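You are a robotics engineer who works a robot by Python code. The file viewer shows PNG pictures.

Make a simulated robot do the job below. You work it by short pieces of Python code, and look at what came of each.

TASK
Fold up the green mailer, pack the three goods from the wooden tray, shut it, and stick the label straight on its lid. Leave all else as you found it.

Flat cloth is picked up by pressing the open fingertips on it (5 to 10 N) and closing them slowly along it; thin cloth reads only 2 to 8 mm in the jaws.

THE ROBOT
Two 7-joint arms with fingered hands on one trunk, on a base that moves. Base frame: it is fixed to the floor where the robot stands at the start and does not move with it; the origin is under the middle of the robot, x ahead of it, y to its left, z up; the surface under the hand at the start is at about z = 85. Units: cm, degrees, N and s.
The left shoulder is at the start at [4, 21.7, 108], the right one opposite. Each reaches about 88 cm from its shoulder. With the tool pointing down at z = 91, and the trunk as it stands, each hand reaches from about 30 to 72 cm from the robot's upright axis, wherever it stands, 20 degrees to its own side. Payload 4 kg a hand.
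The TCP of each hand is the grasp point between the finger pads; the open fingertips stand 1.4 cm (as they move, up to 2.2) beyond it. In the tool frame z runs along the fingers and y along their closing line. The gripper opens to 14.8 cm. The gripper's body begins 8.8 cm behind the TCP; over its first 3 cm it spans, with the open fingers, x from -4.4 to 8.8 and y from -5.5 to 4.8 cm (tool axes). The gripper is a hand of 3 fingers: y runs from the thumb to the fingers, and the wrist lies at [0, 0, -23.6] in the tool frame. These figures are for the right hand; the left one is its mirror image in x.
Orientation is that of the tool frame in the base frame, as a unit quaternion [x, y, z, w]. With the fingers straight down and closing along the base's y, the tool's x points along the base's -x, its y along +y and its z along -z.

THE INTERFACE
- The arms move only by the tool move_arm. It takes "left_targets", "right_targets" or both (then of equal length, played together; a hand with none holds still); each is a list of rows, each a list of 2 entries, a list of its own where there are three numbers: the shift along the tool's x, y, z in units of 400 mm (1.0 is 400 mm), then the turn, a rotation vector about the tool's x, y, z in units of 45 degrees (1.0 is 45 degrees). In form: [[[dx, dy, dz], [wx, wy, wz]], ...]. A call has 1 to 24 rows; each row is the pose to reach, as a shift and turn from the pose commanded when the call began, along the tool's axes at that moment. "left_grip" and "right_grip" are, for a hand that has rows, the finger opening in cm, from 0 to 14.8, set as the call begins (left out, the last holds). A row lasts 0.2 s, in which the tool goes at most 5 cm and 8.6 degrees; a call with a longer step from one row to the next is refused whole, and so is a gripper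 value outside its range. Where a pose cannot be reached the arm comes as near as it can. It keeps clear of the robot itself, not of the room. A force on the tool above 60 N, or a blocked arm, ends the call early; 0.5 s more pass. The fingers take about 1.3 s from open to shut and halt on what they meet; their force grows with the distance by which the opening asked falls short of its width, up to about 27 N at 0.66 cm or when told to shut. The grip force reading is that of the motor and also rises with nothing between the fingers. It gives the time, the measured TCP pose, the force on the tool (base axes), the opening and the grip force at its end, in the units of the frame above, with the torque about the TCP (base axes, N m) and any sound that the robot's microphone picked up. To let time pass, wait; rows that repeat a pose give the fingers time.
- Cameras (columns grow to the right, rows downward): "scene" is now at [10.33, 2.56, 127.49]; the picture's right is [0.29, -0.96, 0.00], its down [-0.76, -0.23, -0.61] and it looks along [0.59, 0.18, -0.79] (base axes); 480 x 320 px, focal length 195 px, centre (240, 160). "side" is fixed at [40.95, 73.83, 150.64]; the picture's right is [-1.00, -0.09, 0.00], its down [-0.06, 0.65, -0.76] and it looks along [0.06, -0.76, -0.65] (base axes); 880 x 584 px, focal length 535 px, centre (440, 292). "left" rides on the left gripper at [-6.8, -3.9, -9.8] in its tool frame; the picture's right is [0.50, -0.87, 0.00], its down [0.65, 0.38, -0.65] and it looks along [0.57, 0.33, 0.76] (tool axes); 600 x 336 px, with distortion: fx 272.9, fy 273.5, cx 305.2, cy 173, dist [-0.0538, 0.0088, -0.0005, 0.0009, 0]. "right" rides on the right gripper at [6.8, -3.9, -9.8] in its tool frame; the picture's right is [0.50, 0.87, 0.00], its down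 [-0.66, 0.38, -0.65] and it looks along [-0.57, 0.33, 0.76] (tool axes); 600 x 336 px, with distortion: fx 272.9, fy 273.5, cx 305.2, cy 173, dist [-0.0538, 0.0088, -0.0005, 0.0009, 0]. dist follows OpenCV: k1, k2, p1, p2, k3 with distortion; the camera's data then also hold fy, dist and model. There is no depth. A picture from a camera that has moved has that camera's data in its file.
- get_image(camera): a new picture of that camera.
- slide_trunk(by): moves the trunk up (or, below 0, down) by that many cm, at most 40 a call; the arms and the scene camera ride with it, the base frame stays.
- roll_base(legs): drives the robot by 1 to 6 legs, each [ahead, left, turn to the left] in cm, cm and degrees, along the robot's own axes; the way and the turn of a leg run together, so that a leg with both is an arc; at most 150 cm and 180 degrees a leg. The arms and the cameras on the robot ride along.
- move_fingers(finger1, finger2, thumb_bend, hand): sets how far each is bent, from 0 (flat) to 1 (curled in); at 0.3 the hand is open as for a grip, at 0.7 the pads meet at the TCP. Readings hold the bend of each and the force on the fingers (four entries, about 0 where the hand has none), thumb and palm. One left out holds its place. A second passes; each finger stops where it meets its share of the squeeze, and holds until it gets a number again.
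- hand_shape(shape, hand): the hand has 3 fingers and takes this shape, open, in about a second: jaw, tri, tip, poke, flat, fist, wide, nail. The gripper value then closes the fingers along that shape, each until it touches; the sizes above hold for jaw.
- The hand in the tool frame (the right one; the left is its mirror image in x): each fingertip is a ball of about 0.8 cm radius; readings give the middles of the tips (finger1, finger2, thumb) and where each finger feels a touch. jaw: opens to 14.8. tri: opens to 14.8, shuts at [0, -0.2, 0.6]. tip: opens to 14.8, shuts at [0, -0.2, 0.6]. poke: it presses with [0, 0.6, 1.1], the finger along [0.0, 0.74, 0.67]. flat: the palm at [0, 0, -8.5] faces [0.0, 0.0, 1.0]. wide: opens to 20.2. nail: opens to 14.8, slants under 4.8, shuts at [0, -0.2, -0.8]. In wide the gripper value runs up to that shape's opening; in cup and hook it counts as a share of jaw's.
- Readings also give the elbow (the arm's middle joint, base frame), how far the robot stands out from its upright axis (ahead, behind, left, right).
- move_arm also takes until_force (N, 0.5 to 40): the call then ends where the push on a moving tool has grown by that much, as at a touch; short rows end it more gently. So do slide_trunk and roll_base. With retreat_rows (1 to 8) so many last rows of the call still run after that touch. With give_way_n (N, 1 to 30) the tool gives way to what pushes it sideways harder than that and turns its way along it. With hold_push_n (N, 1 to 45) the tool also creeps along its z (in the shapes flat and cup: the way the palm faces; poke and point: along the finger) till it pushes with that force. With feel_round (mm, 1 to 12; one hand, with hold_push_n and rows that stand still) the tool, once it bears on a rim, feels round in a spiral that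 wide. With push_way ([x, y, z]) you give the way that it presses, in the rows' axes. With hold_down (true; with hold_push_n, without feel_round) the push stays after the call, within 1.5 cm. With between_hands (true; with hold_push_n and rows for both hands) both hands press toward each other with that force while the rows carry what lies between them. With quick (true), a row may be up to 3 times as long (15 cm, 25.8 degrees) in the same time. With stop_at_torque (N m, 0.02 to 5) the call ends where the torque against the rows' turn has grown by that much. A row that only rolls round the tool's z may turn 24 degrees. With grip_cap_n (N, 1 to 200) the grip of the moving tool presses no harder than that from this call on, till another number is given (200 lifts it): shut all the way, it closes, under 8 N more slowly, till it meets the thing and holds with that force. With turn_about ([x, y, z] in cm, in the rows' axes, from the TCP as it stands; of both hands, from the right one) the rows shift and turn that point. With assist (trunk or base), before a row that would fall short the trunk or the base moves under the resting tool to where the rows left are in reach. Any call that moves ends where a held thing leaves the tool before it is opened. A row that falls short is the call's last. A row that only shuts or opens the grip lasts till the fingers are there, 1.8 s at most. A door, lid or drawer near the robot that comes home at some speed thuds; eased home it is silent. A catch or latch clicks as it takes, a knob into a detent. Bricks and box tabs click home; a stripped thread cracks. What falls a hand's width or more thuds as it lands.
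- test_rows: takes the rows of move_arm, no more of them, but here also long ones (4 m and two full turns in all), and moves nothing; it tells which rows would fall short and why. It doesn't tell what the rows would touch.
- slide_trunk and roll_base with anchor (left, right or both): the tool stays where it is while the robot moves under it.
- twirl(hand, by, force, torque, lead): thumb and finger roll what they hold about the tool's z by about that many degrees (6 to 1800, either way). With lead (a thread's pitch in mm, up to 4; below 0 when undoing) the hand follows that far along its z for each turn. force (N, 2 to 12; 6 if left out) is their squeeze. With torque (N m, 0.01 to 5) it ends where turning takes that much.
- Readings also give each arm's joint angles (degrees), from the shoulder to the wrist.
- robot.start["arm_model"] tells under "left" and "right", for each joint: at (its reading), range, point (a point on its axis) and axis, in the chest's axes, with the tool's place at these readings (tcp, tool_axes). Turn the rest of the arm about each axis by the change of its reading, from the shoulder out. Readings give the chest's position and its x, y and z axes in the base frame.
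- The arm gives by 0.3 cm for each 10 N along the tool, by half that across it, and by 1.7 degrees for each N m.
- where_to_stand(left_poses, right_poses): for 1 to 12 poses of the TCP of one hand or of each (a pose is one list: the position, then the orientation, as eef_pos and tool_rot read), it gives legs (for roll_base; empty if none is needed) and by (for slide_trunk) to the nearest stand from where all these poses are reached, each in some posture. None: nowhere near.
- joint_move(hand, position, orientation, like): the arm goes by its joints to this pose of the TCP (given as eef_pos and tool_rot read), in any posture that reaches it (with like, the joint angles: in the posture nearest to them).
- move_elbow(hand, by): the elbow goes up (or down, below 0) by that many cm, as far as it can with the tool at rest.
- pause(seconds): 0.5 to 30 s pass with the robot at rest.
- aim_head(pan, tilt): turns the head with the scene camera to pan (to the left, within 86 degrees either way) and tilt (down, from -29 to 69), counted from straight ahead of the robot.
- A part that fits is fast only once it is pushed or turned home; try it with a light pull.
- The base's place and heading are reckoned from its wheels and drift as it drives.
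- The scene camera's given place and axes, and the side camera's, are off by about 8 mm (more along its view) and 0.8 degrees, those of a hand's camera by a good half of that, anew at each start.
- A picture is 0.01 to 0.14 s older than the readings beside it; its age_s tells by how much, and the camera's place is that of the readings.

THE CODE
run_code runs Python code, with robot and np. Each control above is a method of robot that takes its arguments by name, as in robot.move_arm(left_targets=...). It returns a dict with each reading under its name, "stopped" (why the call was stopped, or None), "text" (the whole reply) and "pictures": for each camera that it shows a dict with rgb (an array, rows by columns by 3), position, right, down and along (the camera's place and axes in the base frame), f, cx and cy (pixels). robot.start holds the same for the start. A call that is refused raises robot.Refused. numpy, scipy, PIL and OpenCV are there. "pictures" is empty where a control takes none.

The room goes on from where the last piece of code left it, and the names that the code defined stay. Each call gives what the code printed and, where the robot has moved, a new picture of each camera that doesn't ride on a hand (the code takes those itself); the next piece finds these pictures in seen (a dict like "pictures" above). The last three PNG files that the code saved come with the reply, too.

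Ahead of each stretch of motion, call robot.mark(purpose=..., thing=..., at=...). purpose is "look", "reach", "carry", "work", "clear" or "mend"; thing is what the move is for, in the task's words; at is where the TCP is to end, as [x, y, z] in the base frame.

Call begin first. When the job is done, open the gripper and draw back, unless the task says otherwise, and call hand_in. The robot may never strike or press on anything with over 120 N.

Request:
begin()

```text
The code runs in /workdir/runs/start0.
t: 0.0
left_eef_pos: [37.18, 36.72, 102.93]
left_tool_rot: [0.0, 1.0, -0.001, 0.0]
left_ft_force: [-0.6, 0.0, 0.0]
left_moment: [0.03, 0.01, 0.01]
left_opening: 14.81
left_gripper_force: 0.0
left_shape: jaw
left_bend: [0.3, 0.3, 0.3]
left_finger forces: [0.0, 0.0, 0.0, 0.0, 0.0, 0.0]
left_fingertips: [[-7.1, 4.09, 0.58], [7.07, 4.11, 0.58], [-0.02, -8.16, 0.58]]
left_joint angles: [113.0, 68.0, -81.2, 114.4, -129.4, 148.9, -99.4]
left_elbow: [19.0, 54.48, 114.85]
right_eef_pos: [45.3, 1.45, 107.54]
right_tool_rot: [0.002, 1.0, 0.0, -0.001]
right_ft_force: [-1.3, -0.4, 0.1]
right_moment: [-0.01, -0.01, 0.0]
right_opening: 14.79
right_gripper_force: 0.0
right_shape: jaw
right_bend: [0.3, 0.3, 0.3]
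right_finger forces: [0.1, 0.0, 0.0, 0.0, 0.0, 0.0]
right_fingertips: [[7.14, 4.08, 0.63], [-7.08, 4.04, 0.64], [0.05, -8.22, 0.55]]
right_joint angles: [117.2, 9.4, -85.9, 83.7, -108.0, 125.3, 123.9]
right_elbow: [36.56, -24.38, 124.93]
trunk travel left (down, up): [-25.0, 25.6]
robot x, y, heading: [-0.16, -0.24, 0.0]
stands out: [53.5, 27.6, 61.7, 30.6]
chest position: [0.44, 0.35, 107.81]
chest axes: [[1.0, 0.0, -0.0041], [0.0, 1.0, -0.0018], [0.0041, 0.0018, 1.0]]
head pan, tilt: [16.7, 52.0]
at 0 s; pictures: scene, side
```

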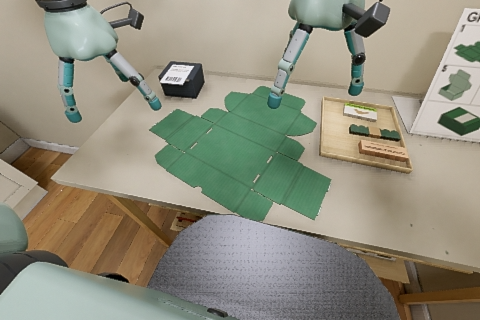

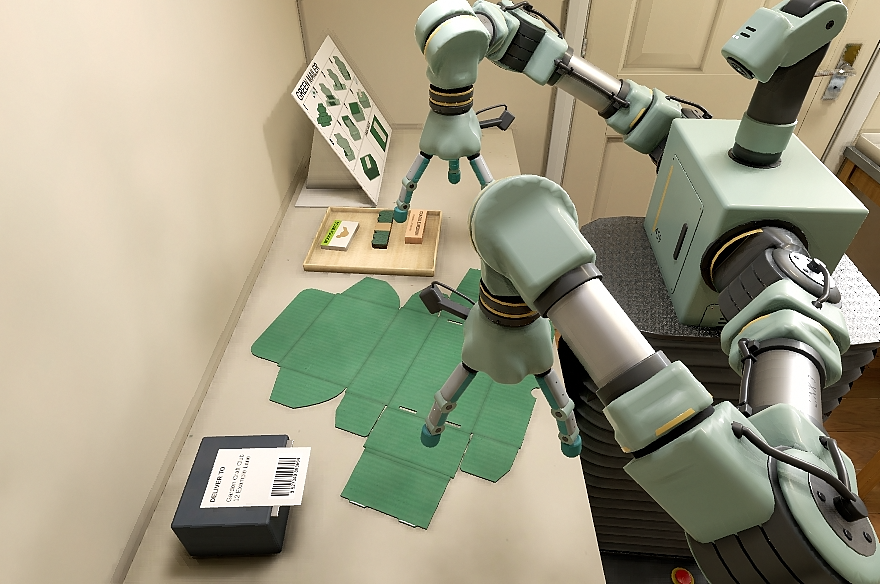

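```python
import numpy as np, cv2, pickle, os, time
from PIL import Image
print(os.getcwd())
print(robot.start.keys())
for k,v in robot.start.items():
    if k not in ('pictures','text'):
        print(k, v)
P0 = robot.start['pictures']
for k,p in P0.items():
    print(k, {a:(b if a!='rgb' else b.shape) for a,b in p.items()})
def save(name, rgb, scale=1, crop=None):
    im = rgb
    if crop is not None:
        x0,y0,x1,y1 = crop
        im = im[y0:y1,x0:x1]
    if scale!=1:
        im = cv2.resize(im,None,fx=scale,fy=scale,interpolation=cv2.INTER_CUBIC)
    Image.fromarray(im).save(name)
L0 = robot.get_image(camera='left'); R0=robot.get_image(camera='right')
print(L0.keys())
save('l.png', L0['pictures']['left']['rgb'],2)
save('r.png', R0['pictures']['right']['rgb'],2)
save('s.png', P0['scene']['rgb'],3)
```

```text
/workdir/runs/start0
dict_keys(['stopped', 'text', 't', 'left_eef_pos', 'left_tool_rot', 'left_ft_force', 'left_moment', 'left_opening', 'left_gripper_force', 'left_shape', 'left_bend', 'left_finger forces', 'left_fingertips', 'left_joint angles', 'left_elbow', 'right_eef_pos', 'right_tool_rot', 'right_ft_force', 'right_moment', 'right_opening', 'right_gripper_force', 'right_shape', 'right_bend', 'right_finger forces', 'right_fingertips', 'right_joint angles', 'right_elbow', 'trunk travel left (down, up)', 'robot x, y, heading', 'stands out', 'chest position', 'chest axes', 'head pan, tilt', 'pictures', 'arm_model'])
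stopped None
t 0.0
left_eef_pos [37.18, 36.72, 102.93]
left_tool_rot [0.0, 1.0, -0.001, 0.0]
left_ft_force [-0.6, 0.0, 0.0]
left_moment [0.03, 0.01, 0.01]
left_opening 14.81
left_gripper_force 0.0
left_shape jaw
left_bend [0.3, 0.3, 0.3]
left_finger forces [0.0, 0.0, 0.0, 0.0, 0.0, 0.0]
left_fingertips [[-7.1, 4.09, 0.58], [7.07, 4.11, 0.58], [-0.02, -8.16, 0.58]]
left_joint angles [113.0, 68.0, -81.2, 114.4, -129.4, 148.9, -99.4]
left_elbow [19.0, 54.48, 114.85]
right_eef_pos [45.3, 1.45, 107.54]
right_tool_rot [0.002, 1.0, 0.0, -0.001]
right_ft_force [-1.3, -0.4, 0.1]
right_moment [-0.01, -0.01, 0.0]
right_opening 14.79
right_gripper_force 0.0
right_shape jaw
right_bend [0.3, 0.3, 0.3]
right_finger forces [0.1, 0.0, 0.0, 0.0, 0.0, 0.0]
right_fingertips [[7.14, 4.08, 0.63], [-7.08, 4.04, 0.64], [0.05, -8.22, 0.55]]
right_joint angles [117.2, 9.4, -85.9, 83.7, -108.0, 125.3, 123.9]
right_elbow [36.56, -24.38, 124.93]
trunk travel left (down, up) [-25.0, 25.6]
robot x, y, heading [-0.16, -0.24, 0.0]
stands out [53.5, 27.6, 61.7, 30.6]
chest position [0.44, 0.35, 107.81]
chest axes [[1.0, 0.0, -0.0041], [0.0, 1.0, -0.0018], [0.0041, 0.0018, 1.0]]
head pan, tilt [16.7, 52.0]
arm_model {'left': {'at': [113.03, 67.97, -81.25, 114.44, -129.42, 148.9, -99.35], 'range': [[-66.0, 170.0], [-23.0, 147.0], [-147.0, 147.0], [2.0, 144.0], [-164.0, 164.0], [-164.0, 164.0], [-172.0, 172.0]], 'point': [[3.56, 14.45, 0.12], [3.56, 21.47, 0.13], [7.34, 31.62, 1.78], [18.5, 54.2, 7.11], [25.47, 49.86, 11.65], [36.22, 36.23, 19.09], [36.26, 36.24, 13.59]], 'axis': [[0.0, -1.0, -0.0018], [-0.3949, -0.0016, 0.9187], [-0.3445, -0.9268, -0.1497], [0.5199, -0.0556, -0.8524], [-0.5691, 0.7217, -0.3942], [-0.1443, 0.8531, 0.5014], [-0.0073, -0.0026, 1.0]], 'slides': [False, False, False, False, False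, False, False], 'tcp': [36.39, 36.29, -4.48], 'tool_axes': [[-1.0, 0.0, -0.0073], [0.0, 1.0, 0.0026], [0.0073, 0.0026, -1.0]]}, 'right': {'at': [117.2, 9.36, -85.95, 83.68, -108.01, 125.35, 123.88], 'range': [[-66.0, 170.0], [-23.0, 147.0], [-147.0, 147.0], [2.0, 144.0], [-164.0, 164.0], [-164.0, 164.0], [-172.0, 172.0]], 'point': [[3.56, -14.83, 0.07], [3.56, -21.85, 0.06], [13.16, -23.64, 5.04], [35.88, -24.86, 17.07], [40.31, -17.14, 20.05], [44.22, 0.99, 23.61], [44.25, 1.01, 18.11]], 'axis': [[0.0, -1.0, -0.0018], [0.4606, 0.0016, -0.8876], [0.8758, -0.1635, 0.4542], [-0.4697, -0.0713, 0.88], [0.2072, 0.96, 0.1883], [-0.4773, 0.7222, -0.5006], [0.0062, 0.0036, -1.0]], 'slides': [False, False, False, False, False, False, False], 'tcp': [44.37, 1.08, 0.04], 'tool_axes': [[-1.0, 0.0032, -0.0062], [0.0032, 1.0, 0.0036], [0.0062, 0.0036, -1.0]]}}
scene {'position': array([ 10.33,   2.56, 127.49]), 'right': array([ 2.870e-01, -9.579e-01,  5.000e-04]), 'down': array([-0.7578, -0.2274, -0.6116]), 'along': array([ 0.586 ,  0.1751, -0.7912]), 'f': 194.6, 'cx': 240.0, 'cy': 160.0, 'age_s': 0.072, 'rgb': (320, 480, 3)}
right {'position': array([ 38.41,  -2.52, 117.38]), 'right': array([-0.4977,  0.8673,  0.0019]), 'down': array([0.6574, 0.3759, 0.6531]), 'along': array([ 0.5658,  0.3262, -0.7573]), 'f': 272.9, 'cx': 305.2, 'cy': 173.0, 'fy': 273.5, 'dist': array([-0.0538,  0.0088, -0.0005,  0.0009,  0.    ]), 'model': 'radial', 'age_s': 0.087, 'rgb': (336, 600, 3)}
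left {'position': array([ 44.03,  32.82, 112.73]), 'right': array([-5.005e-01, -8.657e-01,  4.000e-04]), 'down': array([-0.6551,  0.379 ,  0.6535]), 'along': array([-0.5659,  0.3269, -0.7569]), 'f': 272.9, 'cx': 305.2, 'cy': 173.0, 'fy': 273.5, 'dist': array([-0.0538,  0.0088, -0.0005,  0.0009,  0.    ]), 'model': 'radial', 'age_s': 0.087, 'rgb': (336, 600, 3)}
side {'position': array([ 40.95,  73.83, 150.64]), 'right': array([-0.9964, -0.085 ,  0.    ]), 'down': array([-0.0552,  0.6465, -0.7609]), 'along': array([ 0.0647, -0.7582, -0.6489]), 'f': 535.1, 'cx': 440.0, 'cy': 292.0, 'age_s': 0.076, 'rgb': (584, 880, 3)}
dict_keys(['stopped', 'text', 'taken', 'pictures'])
at 0 s; pictures: l.png, r.png, s.png
```

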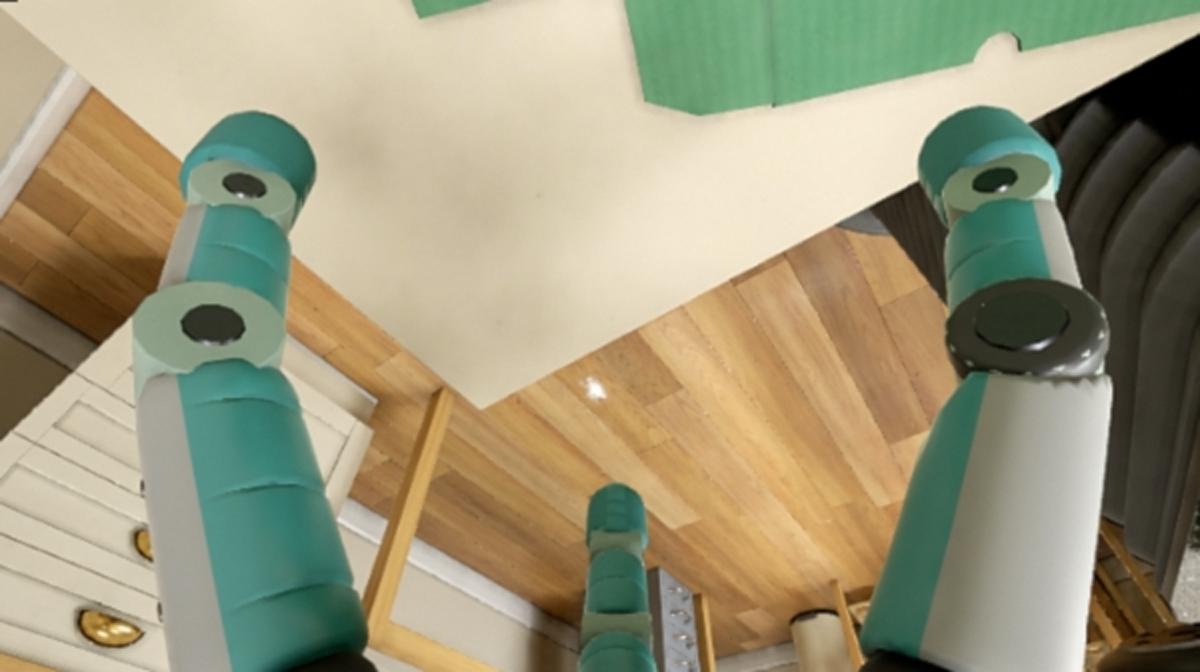

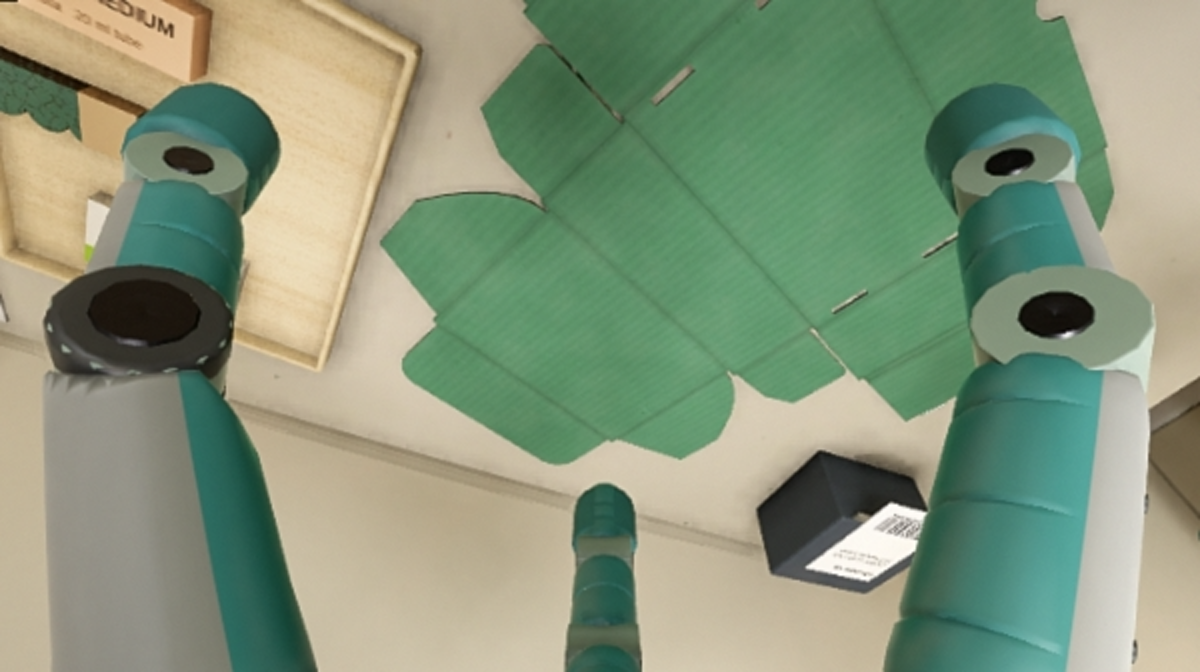

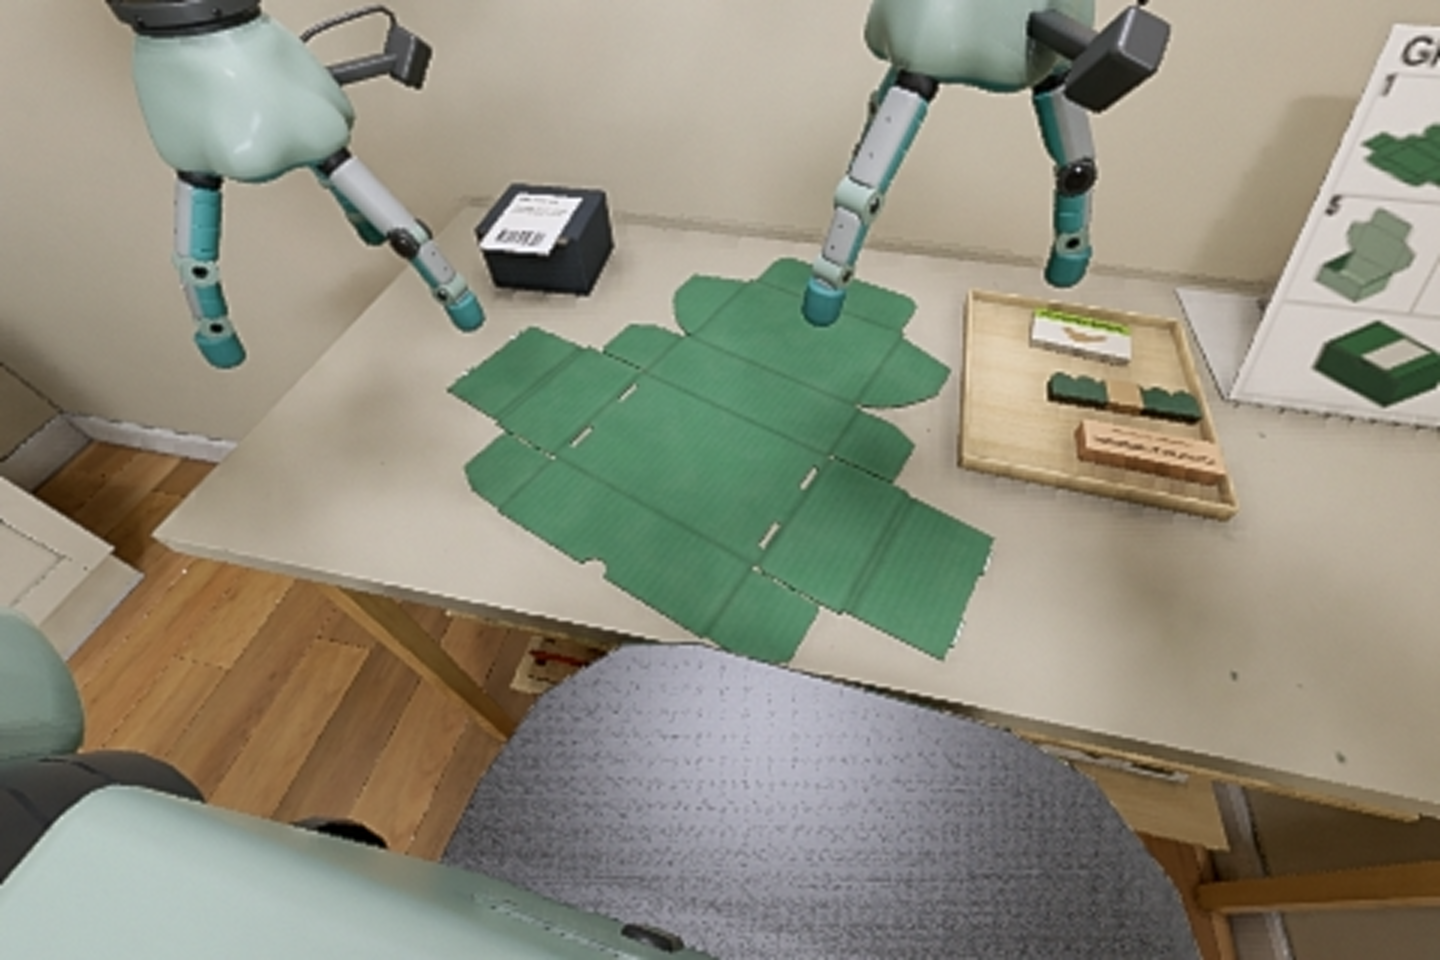

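```python
S=P0['side']['rgb']
# unwarp card
src=np.float32([[329,35],[391,128],[377,205],[292,92]])
save('a.png', S, 6, (280,25,400,215))
save('b.png', S, 4, (235,255,560,540))
save('c.png', S, 6, (295,195,455,285))
```

```text
at 0 s; pictures: a.png, b.png, c.png
```

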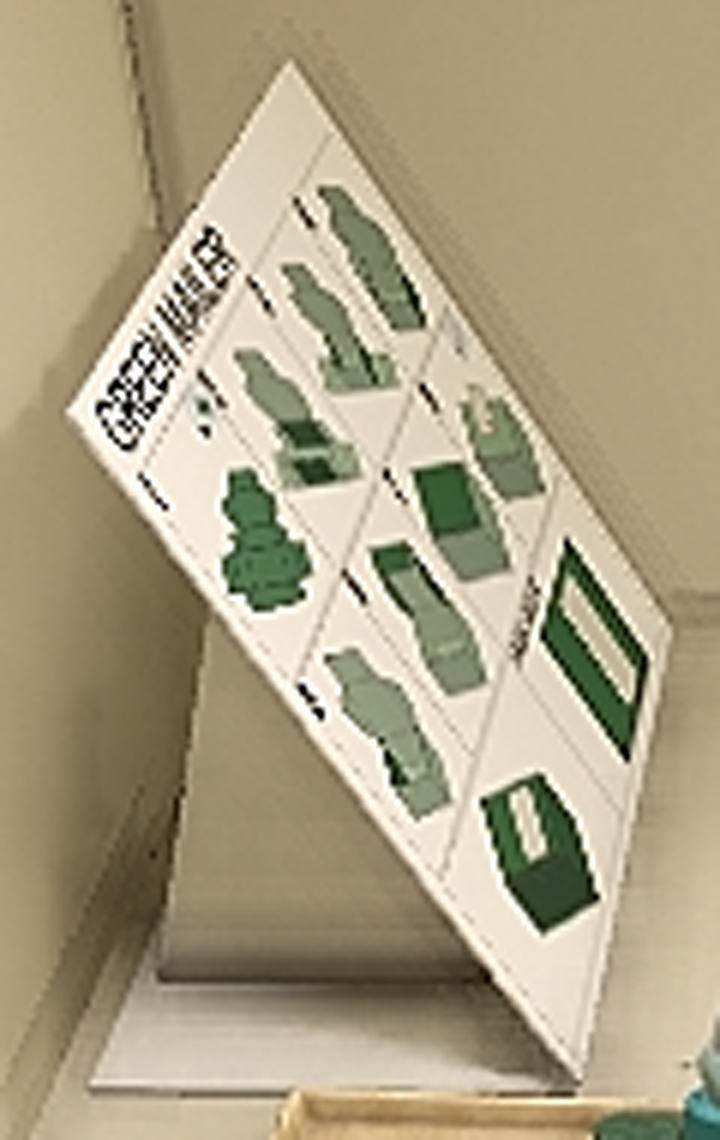

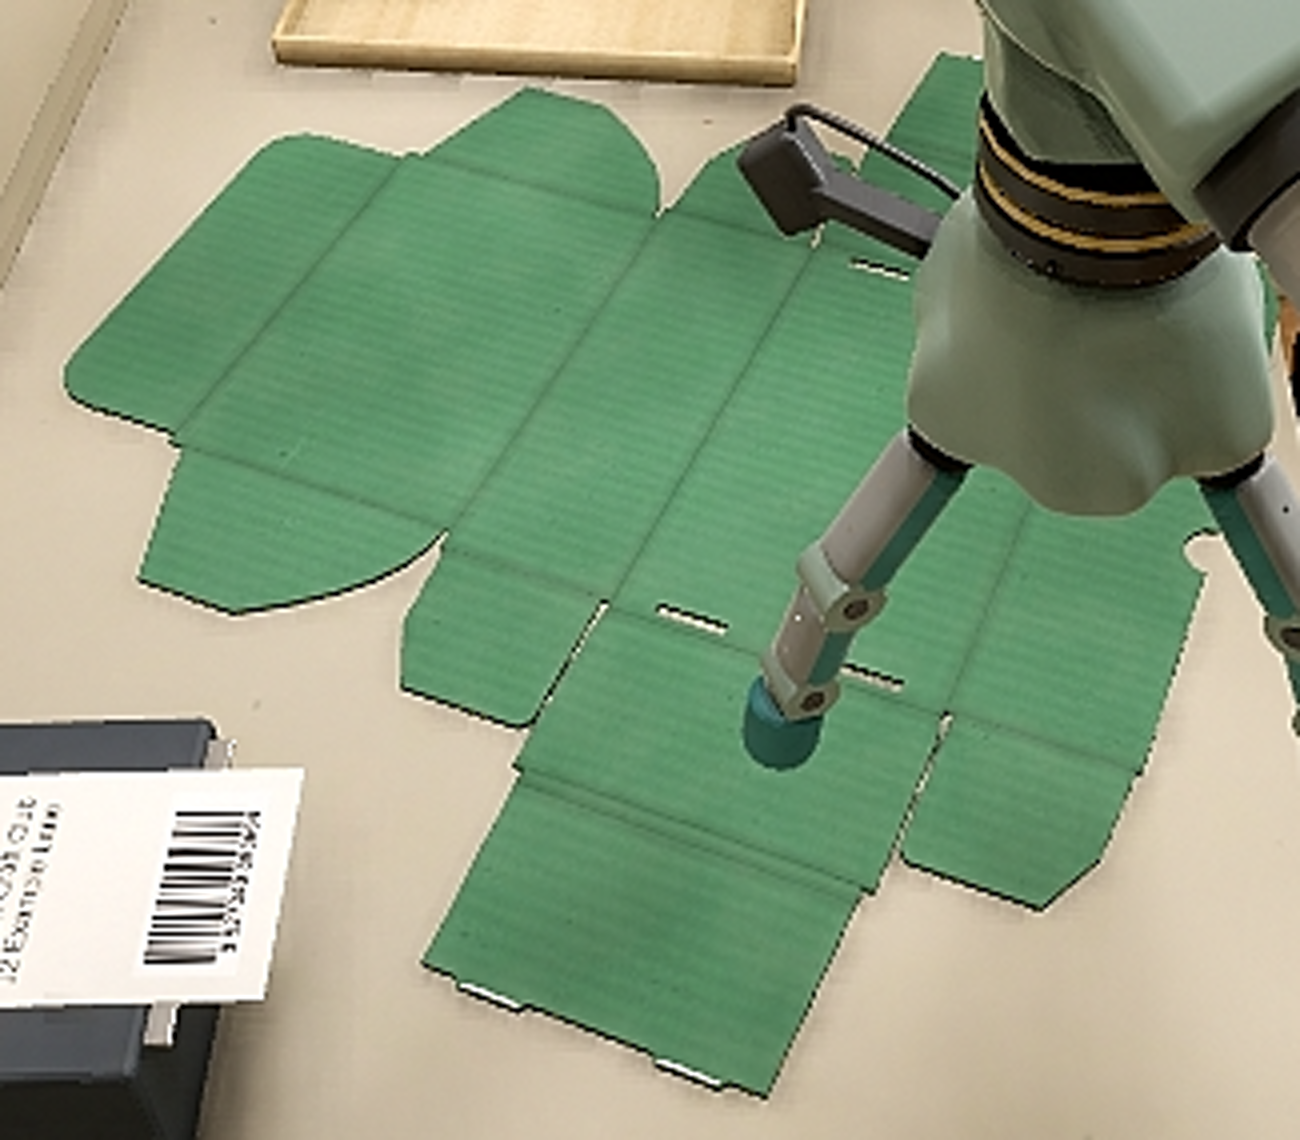

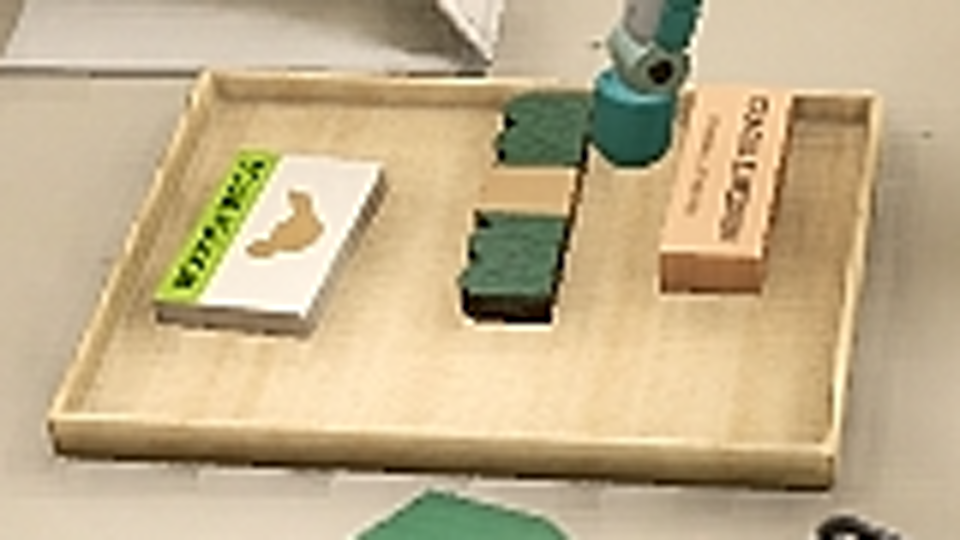

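```python
def px6(p): return [280+ (p[0]+0.5)/6-0.5, 25+(p[1]+0.5)/6-0.5]
src=np.float32([px6(p) for p in [(68,410),(292,60),(674,630),(582,1085)]])
dst=np.float32([[0,0],[1200,0],[1200,900],[0,900]])
H=cv2.getPerspectiveTransform(src,dst)
# average several frames
acc=[robot.get_image(camera='side')['pictures']['side']['rgb'].astype(np.float32) for i in range(6)]
Savg=np.clip(np.mean(acc,0),0,255).astype(np.uint8)
save('a.png',cv2.warpPerspective(Savg,H,(1200,900),flags=cv2.INTER_CUBIC))

def ray(cam,u,v):
    if 'dist' in cam:
        K=np.array([[cam['f'],0,cam['cx']],[0,cam['fy'],cam['cy']],[0,0,1]])
        x,y=cv2.undistortPoints(np.array([[[u,v]]],float),K,np.array(cam['dist']))[0,0]
    else:
        x=(u-cam['cx'])/cam['f']; y=(v-cam['cy'])/cam['f']
    d=np.array(cam['along'])+x*np.array(cam['right'])+y*np.array(cam['down'])
    return np.array(cam['position']), d/np.linalg.norm(d)
def onz(cam,u,v,z):
    o,d=ray(cam,u,v); return o+d*(z-o[2])/d[2]
def proj(cam,P):
    P=np.atleast_2d(P).astype(float)-np.array(cam['position'])
    X=P@np.array(cam['right']); Y=P@np.array(cam['down']); Z=P@np.array(cam['along'])
    x=X/Z;y=Y/Z
    if 'dist' in cam:
        k1,k2,p1,p2,k3=cam['dist']; r2=x*x+y*y
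        g=1+k1*r2+k2*r2*r2+k3*r2**3
        x,y=x*g+2*p1*x*y+p2*(r2+2*x*x), y*g+p1*(r2+2*y*y)+2*p2*x*y
        return np.stack([cam['cx']+cam['f']*x,cam['cy']+cam['fy']*y],1)
    return np.stack([cam['cx']+cam['f']*x,cam['cy']+cam['f']*y],1)
def ortho(cam,z,xr,yr,res=20,rgb=None,grid=5):
    # picture: up = +x, left = +y
    xs=np.arange(xr[1],xr[0],-1/res); ys=np.arange(yr[1],yr[0],-1/res)
    X,Y=np.meshgrid(xs,ys,indexing='ij')
    uv=proj(cam,np.stack([X.ravel(),Y.ravel(),np.full(X.size,z)],1)).astype(np.float32)
    im=cv2.remap(cam['rgb'] if rgb is None else rgb,(uv[:,0]-0.5).reshape(X.shape),(uv[:,1]-0.5).reshape(X.shape),cv2.INTER_CUBIC)
    im=im.copy()
    if grid:
        for x in np.arange(np.ceil(xr[0]/grid)*grid,xr[1],grid):
            r=int((xr[1]-x)*res); cv2.putText(im,'%d'%x,(2,r-2),0,0.45,(255,0,0),1)
            for y in np.arange(np.ceil(yr[0]/grid)*grid,yr[1],grid):
                c=int((yr[1]-y)*res); cv2.drawMarker(im,(c,r),(255,0,0),cv2.MARKER_CROSS,7,1)
        for y in np.arange(np.ceil(yr[0]/grid)*grid,yr[1],grid):
            c=int((yr[1]-y)*res); cv2.putText(im,'%d'%y,(c+2,12),0,0.45,(255,0,0),1)
    return im
save('b.png',ortho(P0['side'],85,(20,80),(-25,45),18,Savg))
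save('c.png',ortho(P0['scene'],85,(20,80),(-25,45),18))
```

```text
at 0 s; pictures: a.png, b.png, c.png
```

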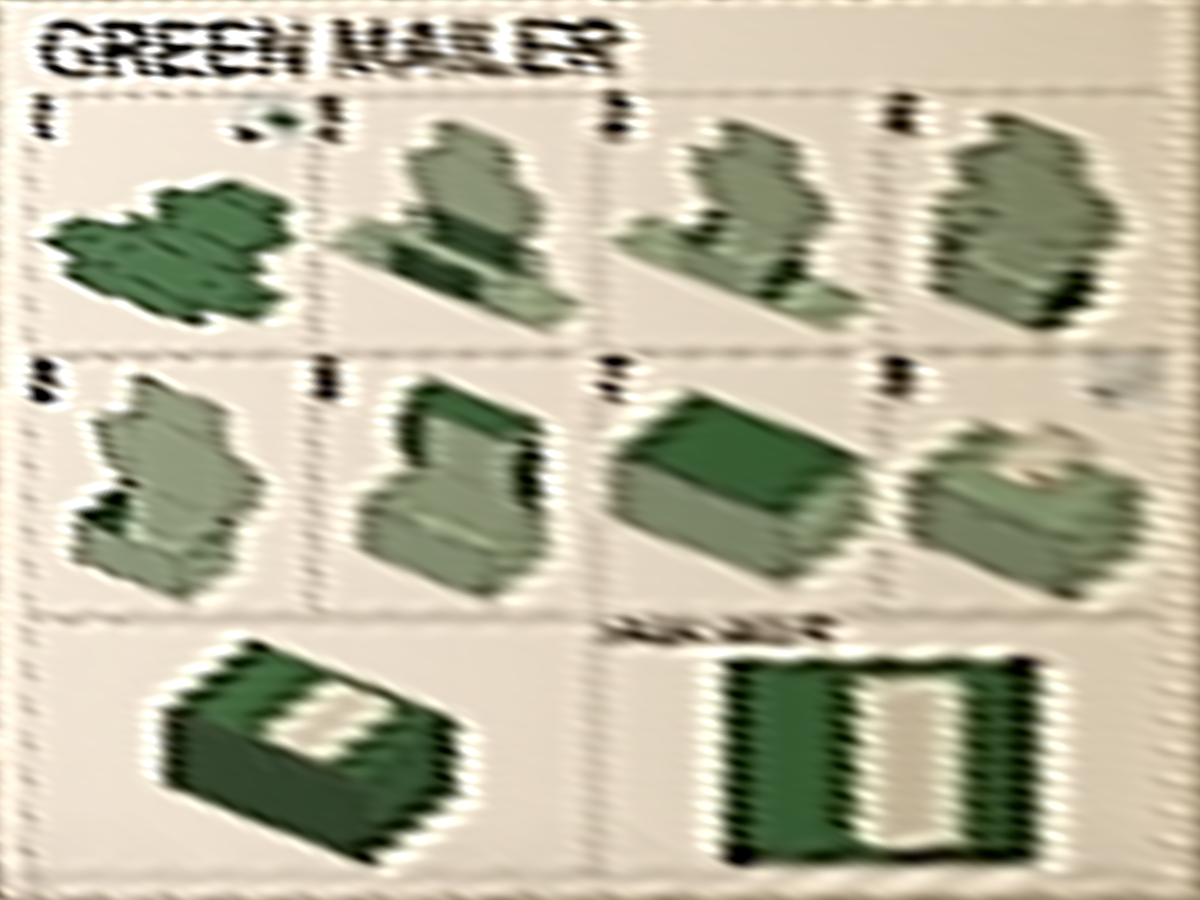

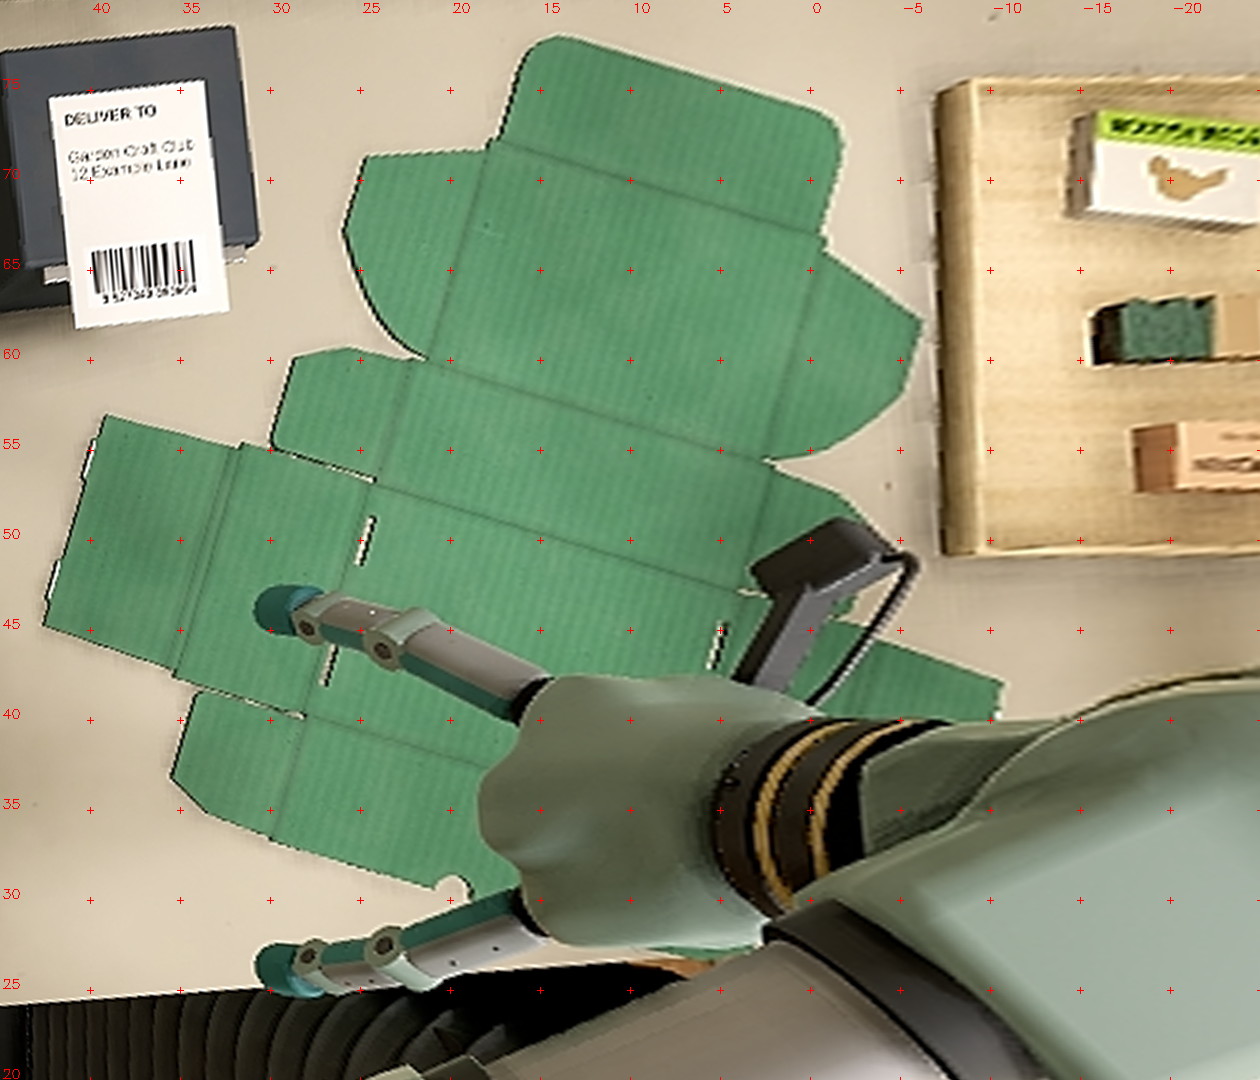

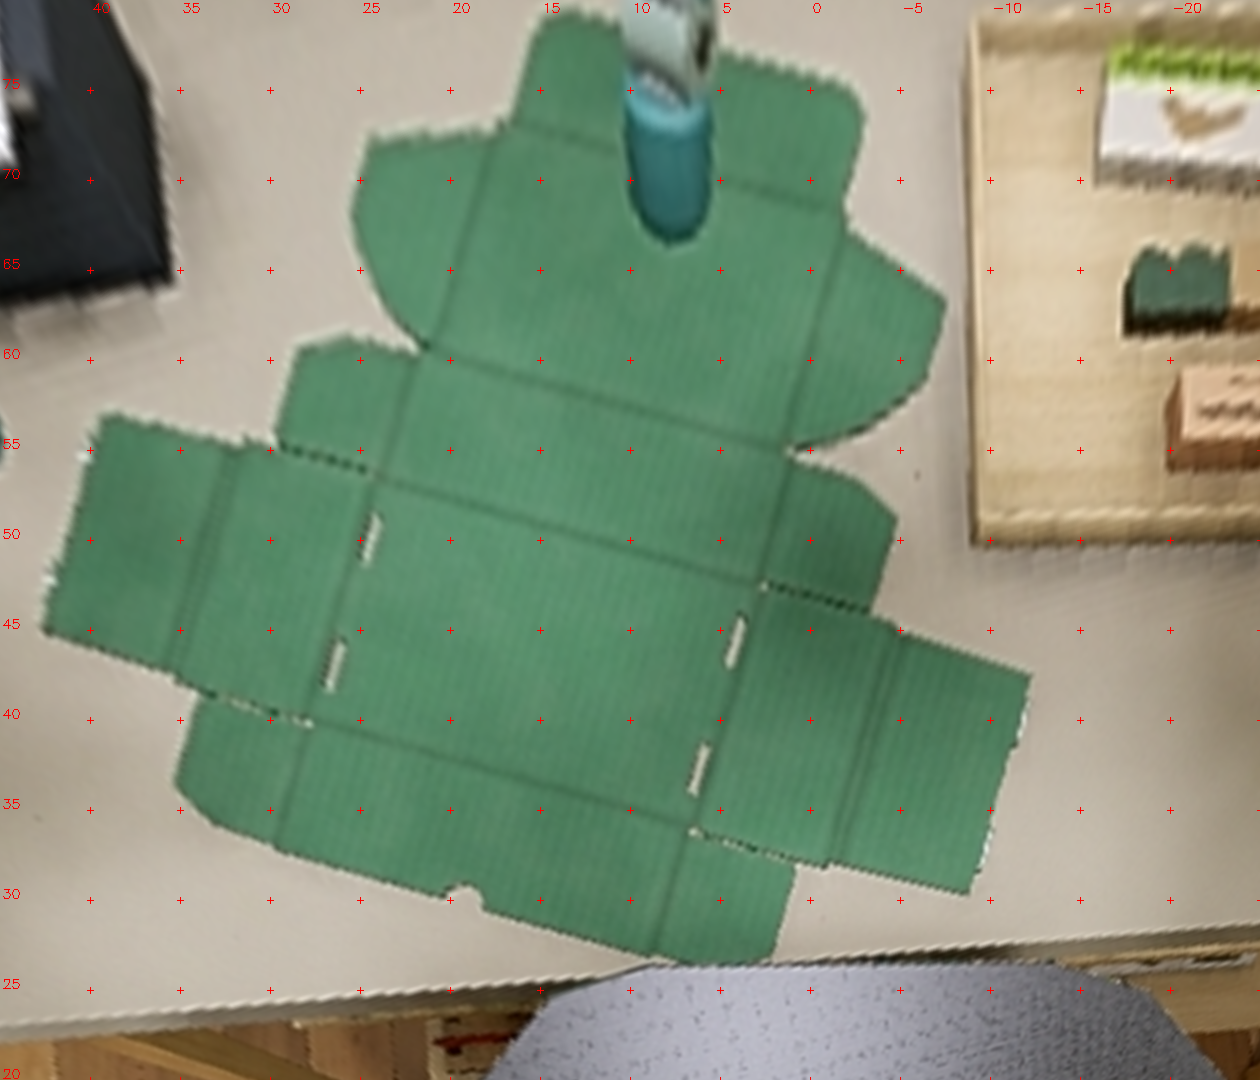

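```python
def grab(cam,n=4):
    ps=[robot.get_image(camera=cam)['pictures'][cam] for i in range(n)]
    p=dict(ps[-1]); p['rgb']=np.clip(np.mean([q['rgb'].astype(np.float32) for q in ps],0)+0.5,0,255).astype(np.uint8)
    return p
C0={c:grab(c,6) for c in ('scene','side','left','right')}
pickle.dump(C0,open('C0.pkl','wb'))
def zoom(name,rgb,crop,scale,step=20,pts=None,lines=None):
    x0,y0,x1,y1=crop
    im=cv2.resize(rgb[y0:y1,x0:x1],None,fx=scale,fy=scale,interpolation=cv2.INTER_CUBIC).copy()
    if step:
        for x in range((x0//step+1)*step,x1,step):
            cv2.putText(im,str(x),(int((x-x0)*scale)-12,12),0,0.42,(255,0,0),1)
            for y in range((y0//step+1)*step,y1,step):
                cv2.drawMarker(im,(int((x-x0)*scale),int((y-y0)*scale)),(255,0,0),cv2.MARKER_CROSS,5,1)
        for y in range((y0//step+1)*step,y1,step):
            cv2.putText(im,str(y),(1,int((y-y0)*scale)+4),0,0.42,(255,0,0),1)
    if lines is not None:
        for L in lines:
            q=((np.array(L)-[x0,y0])*scale*16).astype(np.int32)
            cv2.polylines(im,[q],False,(255,0,255),1,cv2.LINE_AA,4)
    if pts is not None:
        for p in pts:
            cv2.circle(im,(int((p[0]-x0)*scale),int((p[1]-y0)*scale)),3,(255,255,0),1)
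    Image.fromarray(im).save(name)
zoom('a.png',C0['side']['rgb'],(240,260,560,540),4)
zoom('b.png',C0['right']['rgb'],(180,0,570,240),4)
zoom('c.png',C0['scene']['rgb'],(140,75,345,230),7,10)
```

```text
at 0 s; pictures: a.png, b.png, c.png
```

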